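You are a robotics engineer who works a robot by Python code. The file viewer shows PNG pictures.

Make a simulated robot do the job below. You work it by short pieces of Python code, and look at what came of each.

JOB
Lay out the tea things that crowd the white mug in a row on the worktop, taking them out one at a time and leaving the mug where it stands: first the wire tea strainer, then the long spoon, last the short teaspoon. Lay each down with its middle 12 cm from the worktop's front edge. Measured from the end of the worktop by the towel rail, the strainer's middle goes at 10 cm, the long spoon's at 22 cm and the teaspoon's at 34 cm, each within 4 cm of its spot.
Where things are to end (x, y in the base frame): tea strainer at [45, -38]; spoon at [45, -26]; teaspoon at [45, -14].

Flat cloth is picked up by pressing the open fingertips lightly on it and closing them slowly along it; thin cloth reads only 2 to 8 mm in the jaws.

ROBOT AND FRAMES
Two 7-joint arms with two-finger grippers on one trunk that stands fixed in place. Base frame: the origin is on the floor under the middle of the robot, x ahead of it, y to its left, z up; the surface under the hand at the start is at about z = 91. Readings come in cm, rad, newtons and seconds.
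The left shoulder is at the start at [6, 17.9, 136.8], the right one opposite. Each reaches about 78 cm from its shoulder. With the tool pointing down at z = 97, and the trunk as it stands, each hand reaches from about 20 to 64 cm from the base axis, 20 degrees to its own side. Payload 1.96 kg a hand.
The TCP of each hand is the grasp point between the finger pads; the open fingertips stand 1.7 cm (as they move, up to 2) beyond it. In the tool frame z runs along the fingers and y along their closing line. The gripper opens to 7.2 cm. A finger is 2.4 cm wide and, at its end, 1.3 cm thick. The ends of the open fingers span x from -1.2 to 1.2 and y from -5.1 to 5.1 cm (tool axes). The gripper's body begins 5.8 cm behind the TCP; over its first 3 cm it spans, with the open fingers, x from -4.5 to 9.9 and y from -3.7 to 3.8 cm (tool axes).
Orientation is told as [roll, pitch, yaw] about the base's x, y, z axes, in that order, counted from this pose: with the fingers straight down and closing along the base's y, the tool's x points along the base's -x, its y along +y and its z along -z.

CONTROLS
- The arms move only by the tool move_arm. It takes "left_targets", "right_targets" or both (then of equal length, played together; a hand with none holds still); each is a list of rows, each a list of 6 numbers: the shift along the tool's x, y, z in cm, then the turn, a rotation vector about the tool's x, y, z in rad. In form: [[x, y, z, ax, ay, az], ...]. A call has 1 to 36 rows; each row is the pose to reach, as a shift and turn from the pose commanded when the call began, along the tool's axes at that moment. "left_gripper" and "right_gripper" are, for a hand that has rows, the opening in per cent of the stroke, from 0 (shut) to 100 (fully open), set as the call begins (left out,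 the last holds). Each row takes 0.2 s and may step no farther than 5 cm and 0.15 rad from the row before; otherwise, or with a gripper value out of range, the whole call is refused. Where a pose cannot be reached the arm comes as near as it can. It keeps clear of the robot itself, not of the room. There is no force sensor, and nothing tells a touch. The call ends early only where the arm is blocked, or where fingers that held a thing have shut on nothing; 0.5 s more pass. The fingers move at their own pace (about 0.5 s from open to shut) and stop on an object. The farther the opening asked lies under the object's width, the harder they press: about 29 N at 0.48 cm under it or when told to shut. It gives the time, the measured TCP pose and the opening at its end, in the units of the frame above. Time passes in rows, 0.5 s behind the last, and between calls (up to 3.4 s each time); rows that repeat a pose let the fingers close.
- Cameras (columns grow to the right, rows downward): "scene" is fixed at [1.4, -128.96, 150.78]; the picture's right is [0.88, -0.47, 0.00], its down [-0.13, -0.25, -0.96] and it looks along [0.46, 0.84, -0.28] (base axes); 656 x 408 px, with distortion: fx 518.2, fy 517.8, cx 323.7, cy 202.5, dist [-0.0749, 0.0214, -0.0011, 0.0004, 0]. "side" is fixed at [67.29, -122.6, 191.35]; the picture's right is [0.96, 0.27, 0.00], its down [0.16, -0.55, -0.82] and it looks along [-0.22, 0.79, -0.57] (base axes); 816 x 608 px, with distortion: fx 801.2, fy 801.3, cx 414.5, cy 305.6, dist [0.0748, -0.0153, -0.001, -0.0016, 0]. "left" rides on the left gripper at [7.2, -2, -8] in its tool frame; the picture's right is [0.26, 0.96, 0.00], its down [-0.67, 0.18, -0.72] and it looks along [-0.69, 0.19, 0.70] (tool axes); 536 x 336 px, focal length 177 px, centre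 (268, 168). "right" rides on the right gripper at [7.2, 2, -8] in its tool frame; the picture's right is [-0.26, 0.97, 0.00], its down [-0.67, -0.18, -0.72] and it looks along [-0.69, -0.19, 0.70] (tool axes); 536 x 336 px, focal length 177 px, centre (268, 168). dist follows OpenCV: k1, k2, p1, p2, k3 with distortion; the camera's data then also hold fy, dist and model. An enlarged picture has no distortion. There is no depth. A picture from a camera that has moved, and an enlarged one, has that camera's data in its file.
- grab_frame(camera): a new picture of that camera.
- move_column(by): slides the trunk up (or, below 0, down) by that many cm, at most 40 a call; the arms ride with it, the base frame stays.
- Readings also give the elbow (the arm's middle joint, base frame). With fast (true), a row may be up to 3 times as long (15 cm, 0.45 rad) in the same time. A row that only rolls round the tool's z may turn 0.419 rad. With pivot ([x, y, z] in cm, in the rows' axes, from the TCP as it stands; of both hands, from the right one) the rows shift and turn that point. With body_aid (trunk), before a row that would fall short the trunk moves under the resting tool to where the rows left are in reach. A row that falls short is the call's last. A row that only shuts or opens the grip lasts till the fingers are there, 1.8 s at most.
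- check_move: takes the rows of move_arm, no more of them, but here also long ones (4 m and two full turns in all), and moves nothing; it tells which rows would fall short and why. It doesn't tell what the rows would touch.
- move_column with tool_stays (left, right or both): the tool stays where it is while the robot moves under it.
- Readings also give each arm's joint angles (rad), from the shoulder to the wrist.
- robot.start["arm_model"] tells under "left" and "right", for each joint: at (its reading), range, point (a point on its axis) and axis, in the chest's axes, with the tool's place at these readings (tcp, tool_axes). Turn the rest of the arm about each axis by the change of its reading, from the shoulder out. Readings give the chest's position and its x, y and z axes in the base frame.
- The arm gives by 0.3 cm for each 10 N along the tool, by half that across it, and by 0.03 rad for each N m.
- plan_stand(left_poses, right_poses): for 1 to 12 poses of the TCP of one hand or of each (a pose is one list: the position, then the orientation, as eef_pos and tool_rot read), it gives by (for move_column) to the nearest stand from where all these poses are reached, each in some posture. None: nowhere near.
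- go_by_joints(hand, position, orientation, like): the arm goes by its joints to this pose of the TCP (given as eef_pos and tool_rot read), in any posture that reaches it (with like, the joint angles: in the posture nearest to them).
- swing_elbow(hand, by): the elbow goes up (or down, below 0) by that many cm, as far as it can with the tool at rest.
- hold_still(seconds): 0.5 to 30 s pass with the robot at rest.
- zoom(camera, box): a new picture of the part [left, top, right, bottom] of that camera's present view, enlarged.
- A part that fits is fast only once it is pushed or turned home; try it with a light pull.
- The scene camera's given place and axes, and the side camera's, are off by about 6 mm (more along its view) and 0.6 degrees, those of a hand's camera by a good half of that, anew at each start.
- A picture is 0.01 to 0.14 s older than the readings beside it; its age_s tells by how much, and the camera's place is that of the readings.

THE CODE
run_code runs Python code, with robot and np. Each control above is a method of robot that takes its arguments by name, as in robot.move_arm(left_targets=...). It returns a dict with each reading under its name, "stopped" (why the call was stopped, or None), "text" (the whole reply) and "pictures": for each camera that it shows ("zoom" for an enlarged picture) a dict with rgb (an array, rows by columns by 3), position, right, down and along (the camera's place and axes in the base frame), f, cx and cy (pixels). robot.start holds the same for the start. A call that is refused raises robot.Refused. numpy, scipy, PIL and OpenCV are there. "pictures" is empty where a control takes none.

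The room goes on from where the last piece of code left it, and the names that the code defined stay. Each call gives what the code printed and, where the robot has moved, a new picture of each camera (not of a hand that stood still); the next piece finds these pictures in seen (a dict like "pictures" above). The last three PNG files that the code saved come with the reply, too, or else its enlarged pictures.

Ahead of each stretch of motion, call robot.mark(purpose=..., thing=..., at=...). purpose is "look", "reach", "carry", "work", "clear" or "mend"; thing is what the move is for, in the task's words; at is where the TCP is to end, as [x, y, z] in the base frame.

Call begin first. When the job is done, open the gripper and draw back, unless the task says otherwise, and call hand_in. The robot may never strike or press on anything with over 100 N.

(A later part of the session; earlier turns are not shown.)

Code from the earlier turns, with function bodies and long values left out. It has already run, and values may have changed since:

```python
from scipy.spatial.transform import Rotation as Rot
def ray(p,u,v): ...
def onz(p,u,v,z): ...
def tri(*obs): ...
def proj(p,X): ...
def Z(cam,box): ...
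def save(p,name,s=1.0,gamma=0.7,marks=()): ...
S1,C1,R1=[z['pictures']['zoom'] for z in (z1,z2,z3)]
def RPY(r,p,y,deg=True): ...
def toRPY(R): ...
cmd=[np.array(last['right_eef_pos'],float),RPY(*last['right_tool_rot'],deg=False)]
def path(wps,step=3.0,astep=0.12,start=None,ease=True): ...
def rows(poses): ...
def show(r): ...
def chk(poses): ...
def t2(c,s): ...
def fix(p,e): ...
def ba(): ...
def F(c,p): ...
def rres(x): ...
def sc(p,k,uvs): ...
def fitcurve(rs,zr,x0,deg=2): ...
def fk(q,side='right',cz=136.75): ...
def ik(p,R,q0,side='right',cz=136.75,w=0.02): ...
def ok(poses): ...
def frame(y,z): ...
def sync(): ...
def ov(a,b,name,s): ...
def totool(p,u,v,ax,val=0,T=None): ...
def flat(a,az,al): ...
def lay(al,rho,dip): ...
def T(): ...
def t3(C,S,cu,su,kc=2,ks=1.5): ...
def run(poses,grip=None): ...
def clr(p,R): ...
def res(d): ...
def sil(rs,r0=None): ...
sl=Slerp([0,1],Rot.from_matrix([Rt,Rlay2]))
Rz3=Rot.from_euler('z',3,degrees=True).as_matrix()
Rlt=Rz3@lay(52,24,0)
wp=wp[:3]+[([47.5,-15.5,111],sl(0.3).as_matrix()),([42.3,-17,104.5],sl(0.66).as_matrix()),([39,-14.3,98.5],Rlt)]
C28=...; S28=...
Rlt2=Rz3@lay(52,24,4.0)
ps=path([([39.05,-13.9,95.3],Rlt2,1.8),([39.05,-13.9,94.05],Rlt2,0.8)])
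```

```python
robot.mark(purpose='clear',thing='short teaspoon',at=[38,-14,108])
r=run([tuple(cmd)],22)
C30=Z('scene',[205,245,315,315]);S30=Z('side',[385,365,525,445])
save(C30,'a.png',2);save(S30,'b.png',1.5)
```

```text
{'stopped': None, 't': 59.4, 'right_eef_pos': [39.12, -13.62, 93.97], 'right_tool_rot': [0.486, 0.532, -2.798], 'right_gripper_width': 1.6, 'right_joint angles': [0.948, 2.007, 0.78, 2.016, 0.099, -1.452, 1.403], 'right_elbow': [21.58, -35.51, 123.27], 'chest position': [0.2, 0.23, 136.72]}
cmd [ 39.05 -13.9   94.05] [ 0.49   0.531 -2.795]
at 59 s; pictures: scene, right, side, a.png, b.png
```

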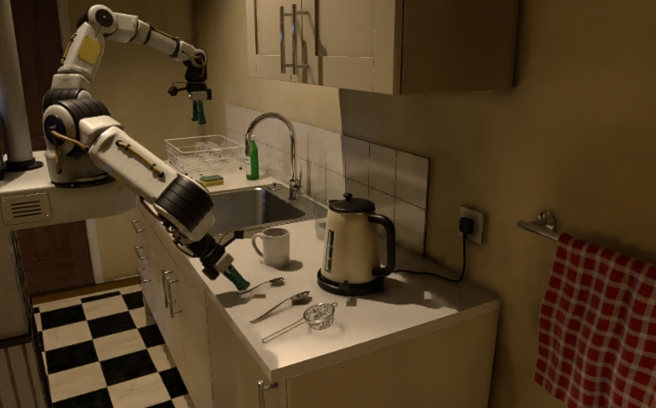

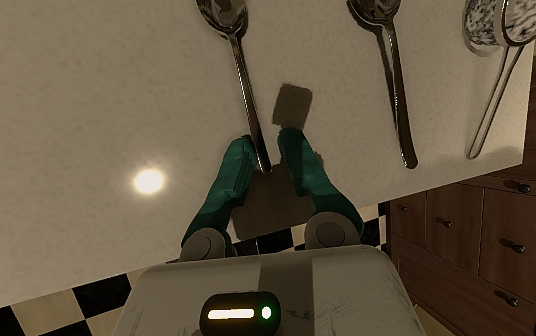

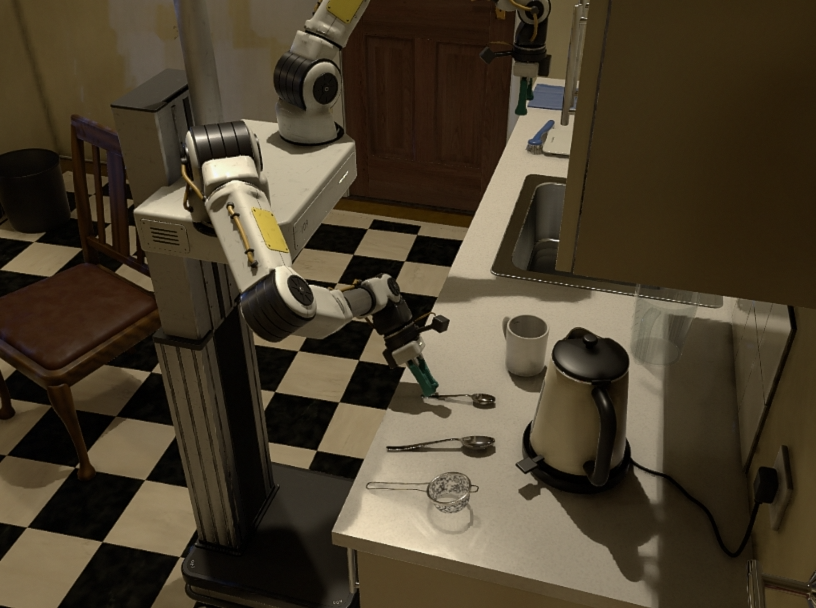

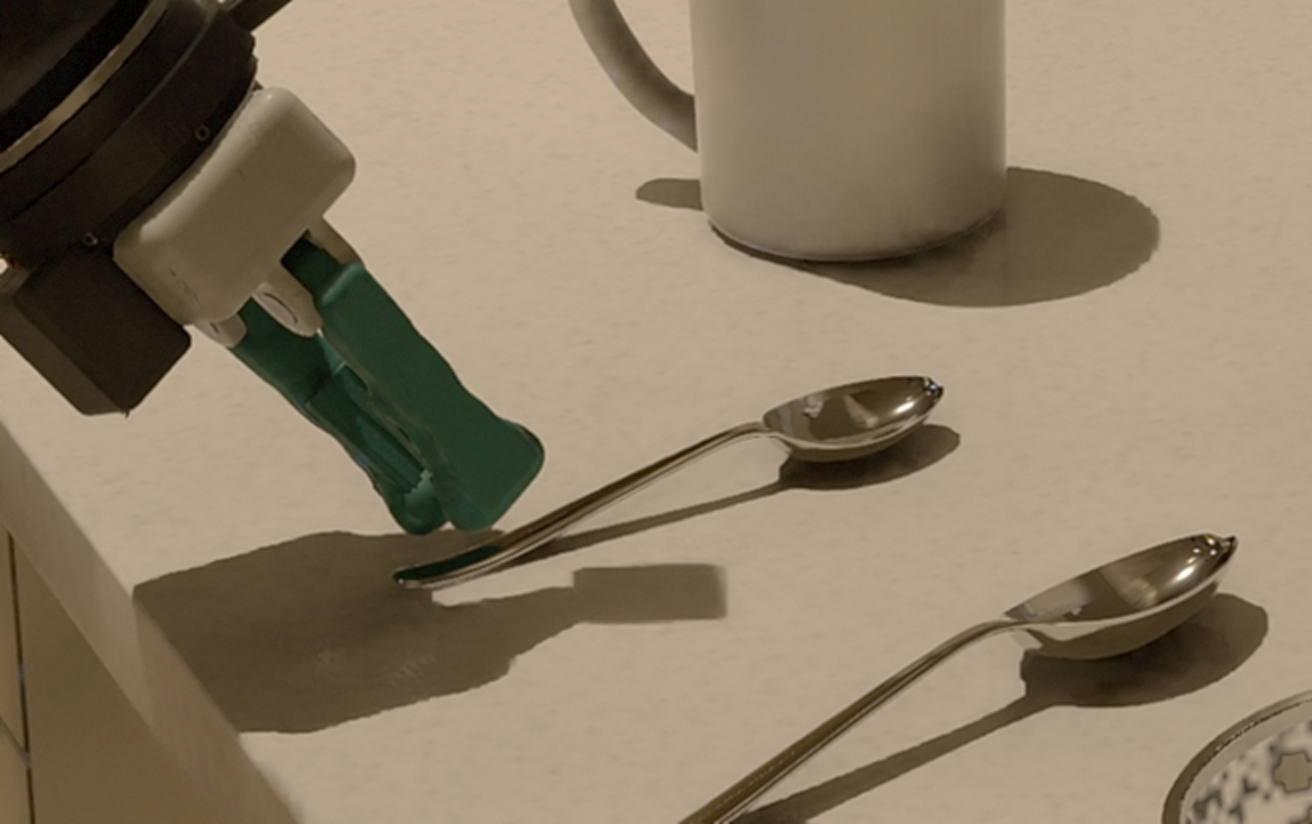

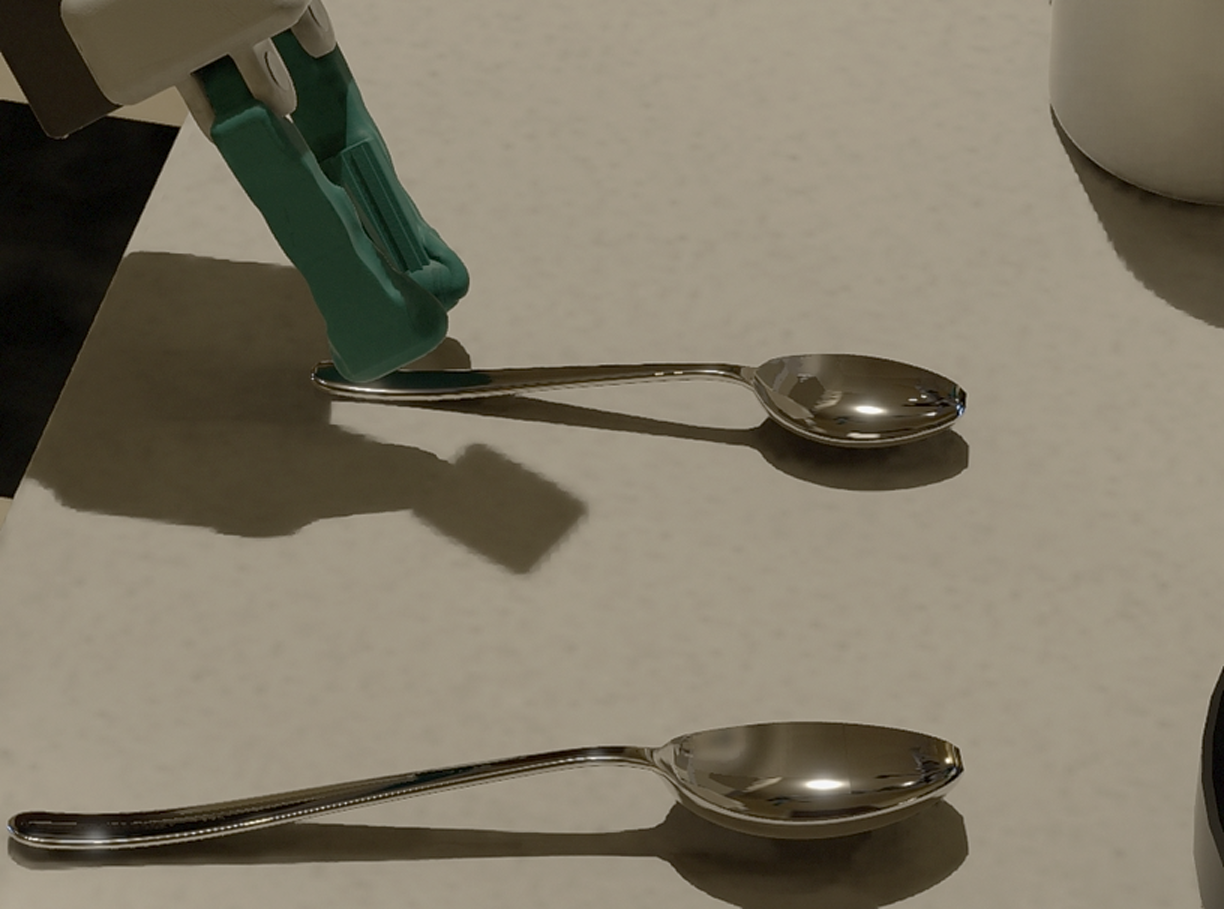

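```python
ps=path([([38.8,-13.5,98.5],Rlt2),([38,-14,110],Rz3@lay(72,12,4))],step=3.2)
if ok(ps):
    r=run(ps,100)
C31=Z('scene',[215,255,355,355]);S31=Z('side',[350,380,520,525]);S32=Z('side',[480,285,580,385])
save(C31,'a.png',2);save(S31,'b.png',1.5);ov(S1,S32,'c.png',1)
```

```text
every row is in reach
{'stopped': None, 't': 61.3, 'right_eef_pos': [37.98, -13.95, 109.8], 'right_tool_rot': [0.209, 0.238, -3.019], 'right_gripper_width': 7.19, 'right_joint angles': [1.131, 1.909, 1.325, 2.344, 0.852, -1.721, 1.108], 'right_elbow': [19.71, -39.11, 127.37], 'chest position': [0.2, 0.2, 136.74]}
cmd [ 38. -14. 110.] [ 0.215  0.237 -3.023]
at 61 s; pictures: scene, right, side, a.png, b.png, c.png
```

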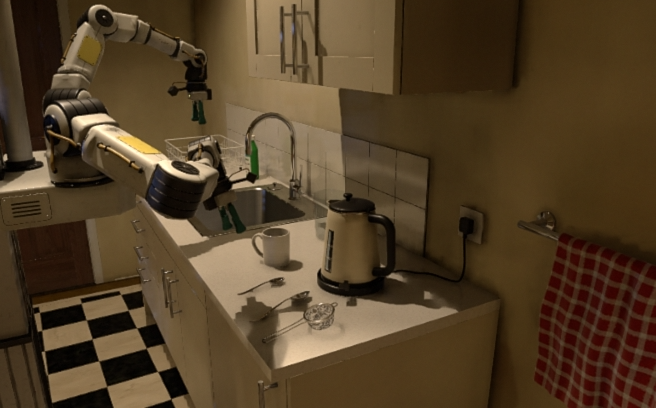

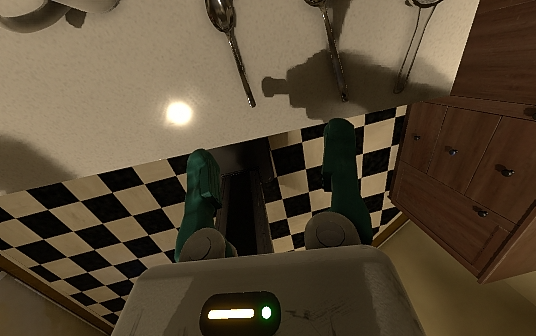

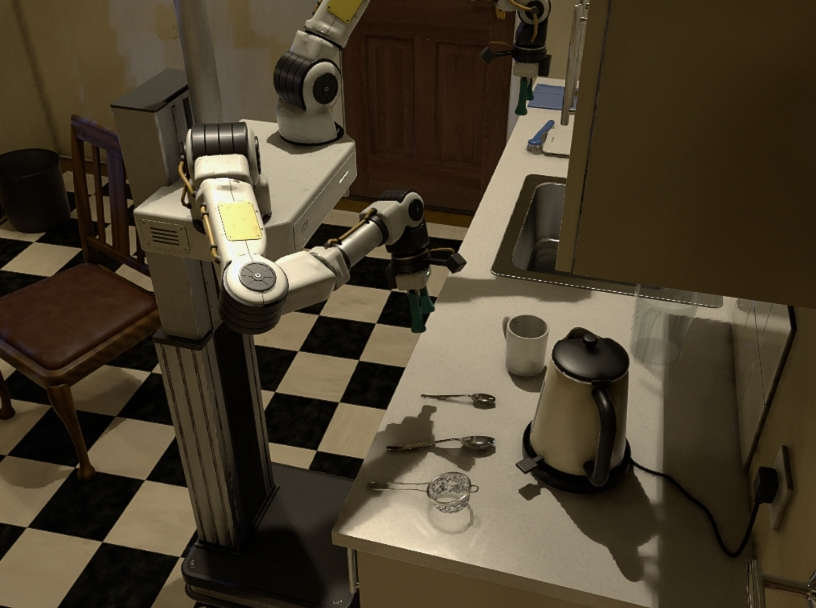

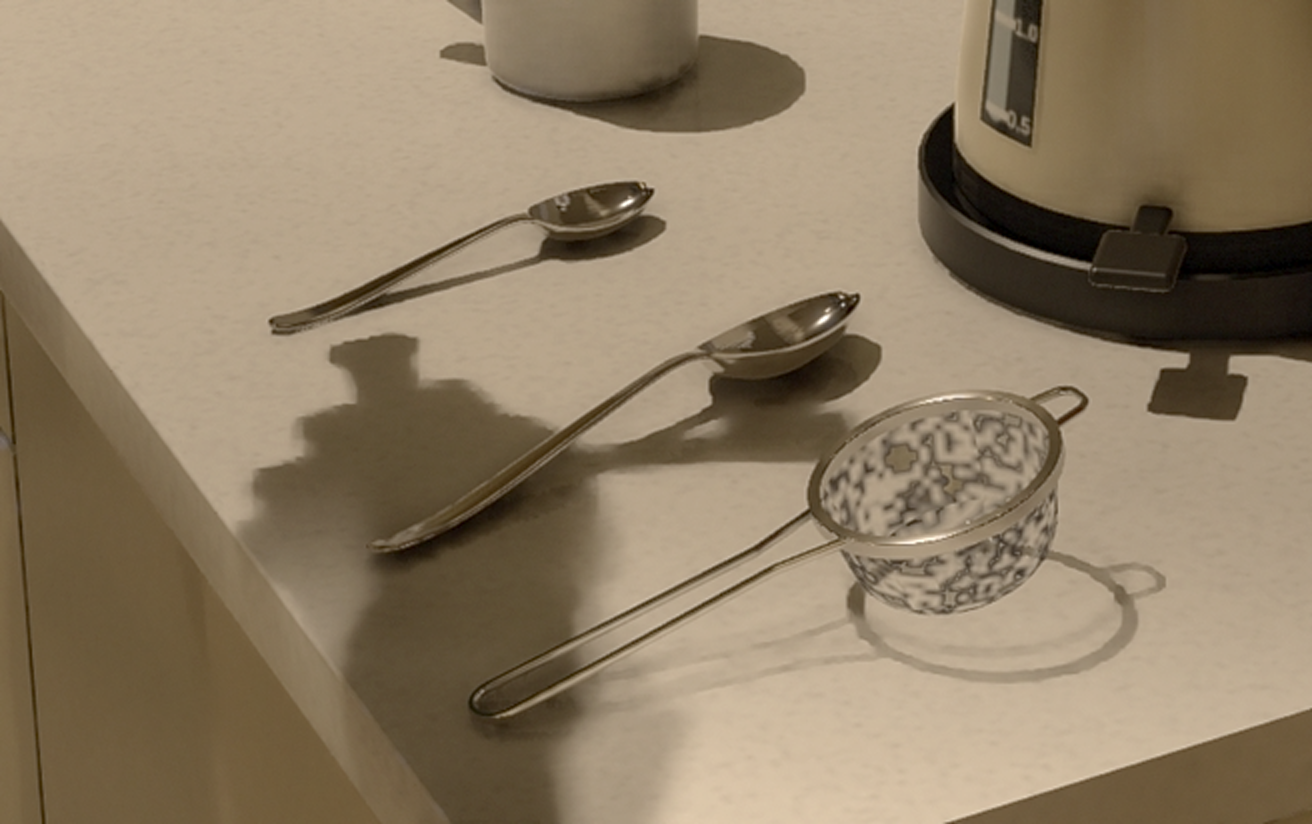

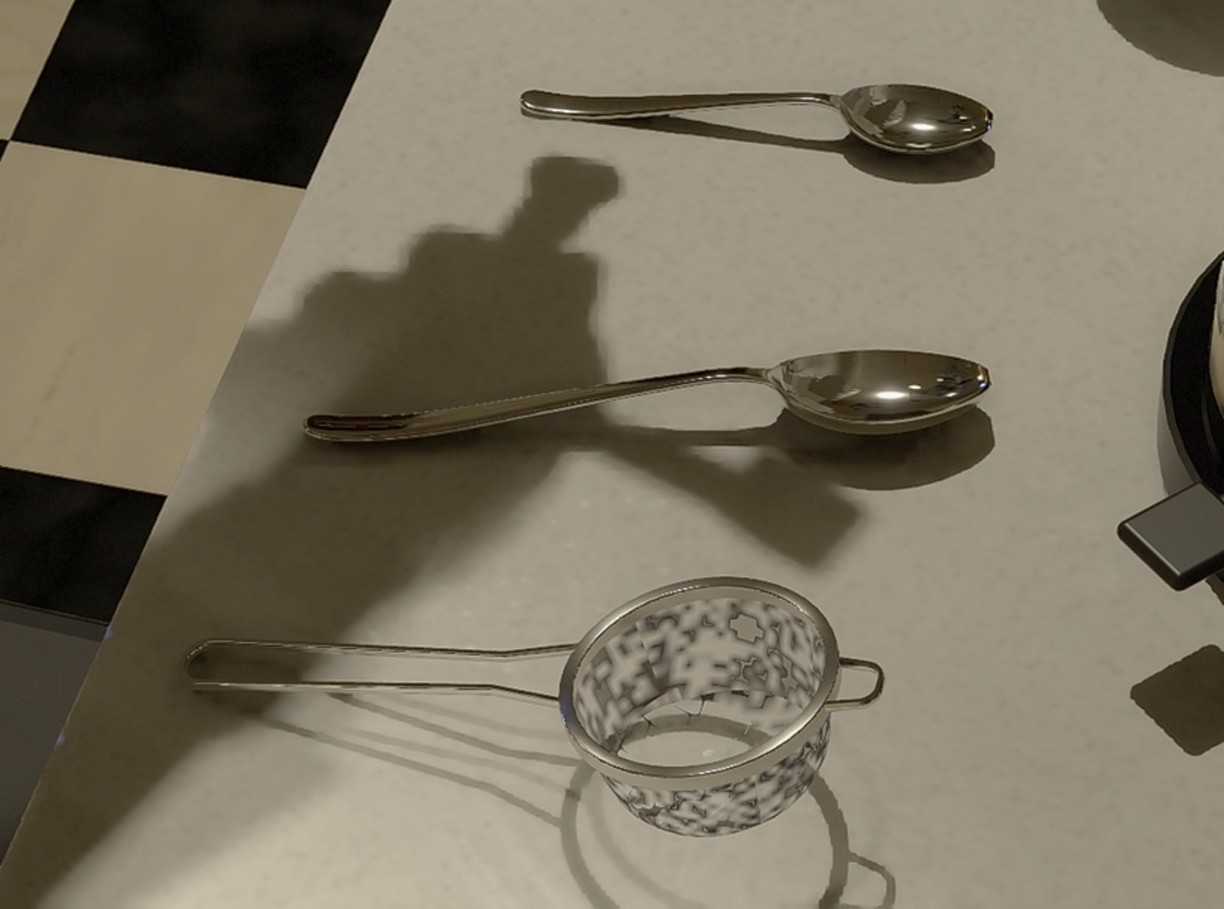

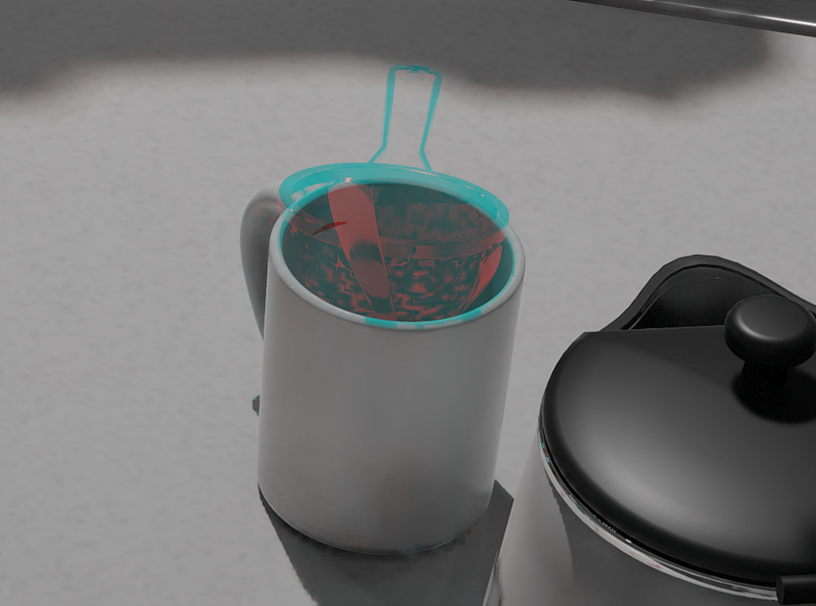

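```python
for n,a1,a2,b1,b2 in [('strainer',(472,704),(185,665),(1083,394),(882,683)),('spoon',(368,547),(305,426),(853,296),(989,378)),('teaspoon',(270,323),(521,101),(649,187),(991,120))]:
    print(n,((t3(C31,S31,a1,a2)[0]+t3(C31,S31,b1,b2)[0])/2).round(1))
```

```text
strainer [ 44.4 -37.8  94. ]
spoon [ 44.7 -26.1  92.4]
teaspoon [ 44.8 -13.6  92.3]
at 61 s; pictures: none, as the robot has not moved
```

Request:
hand_in()

```text
Handed in.
```

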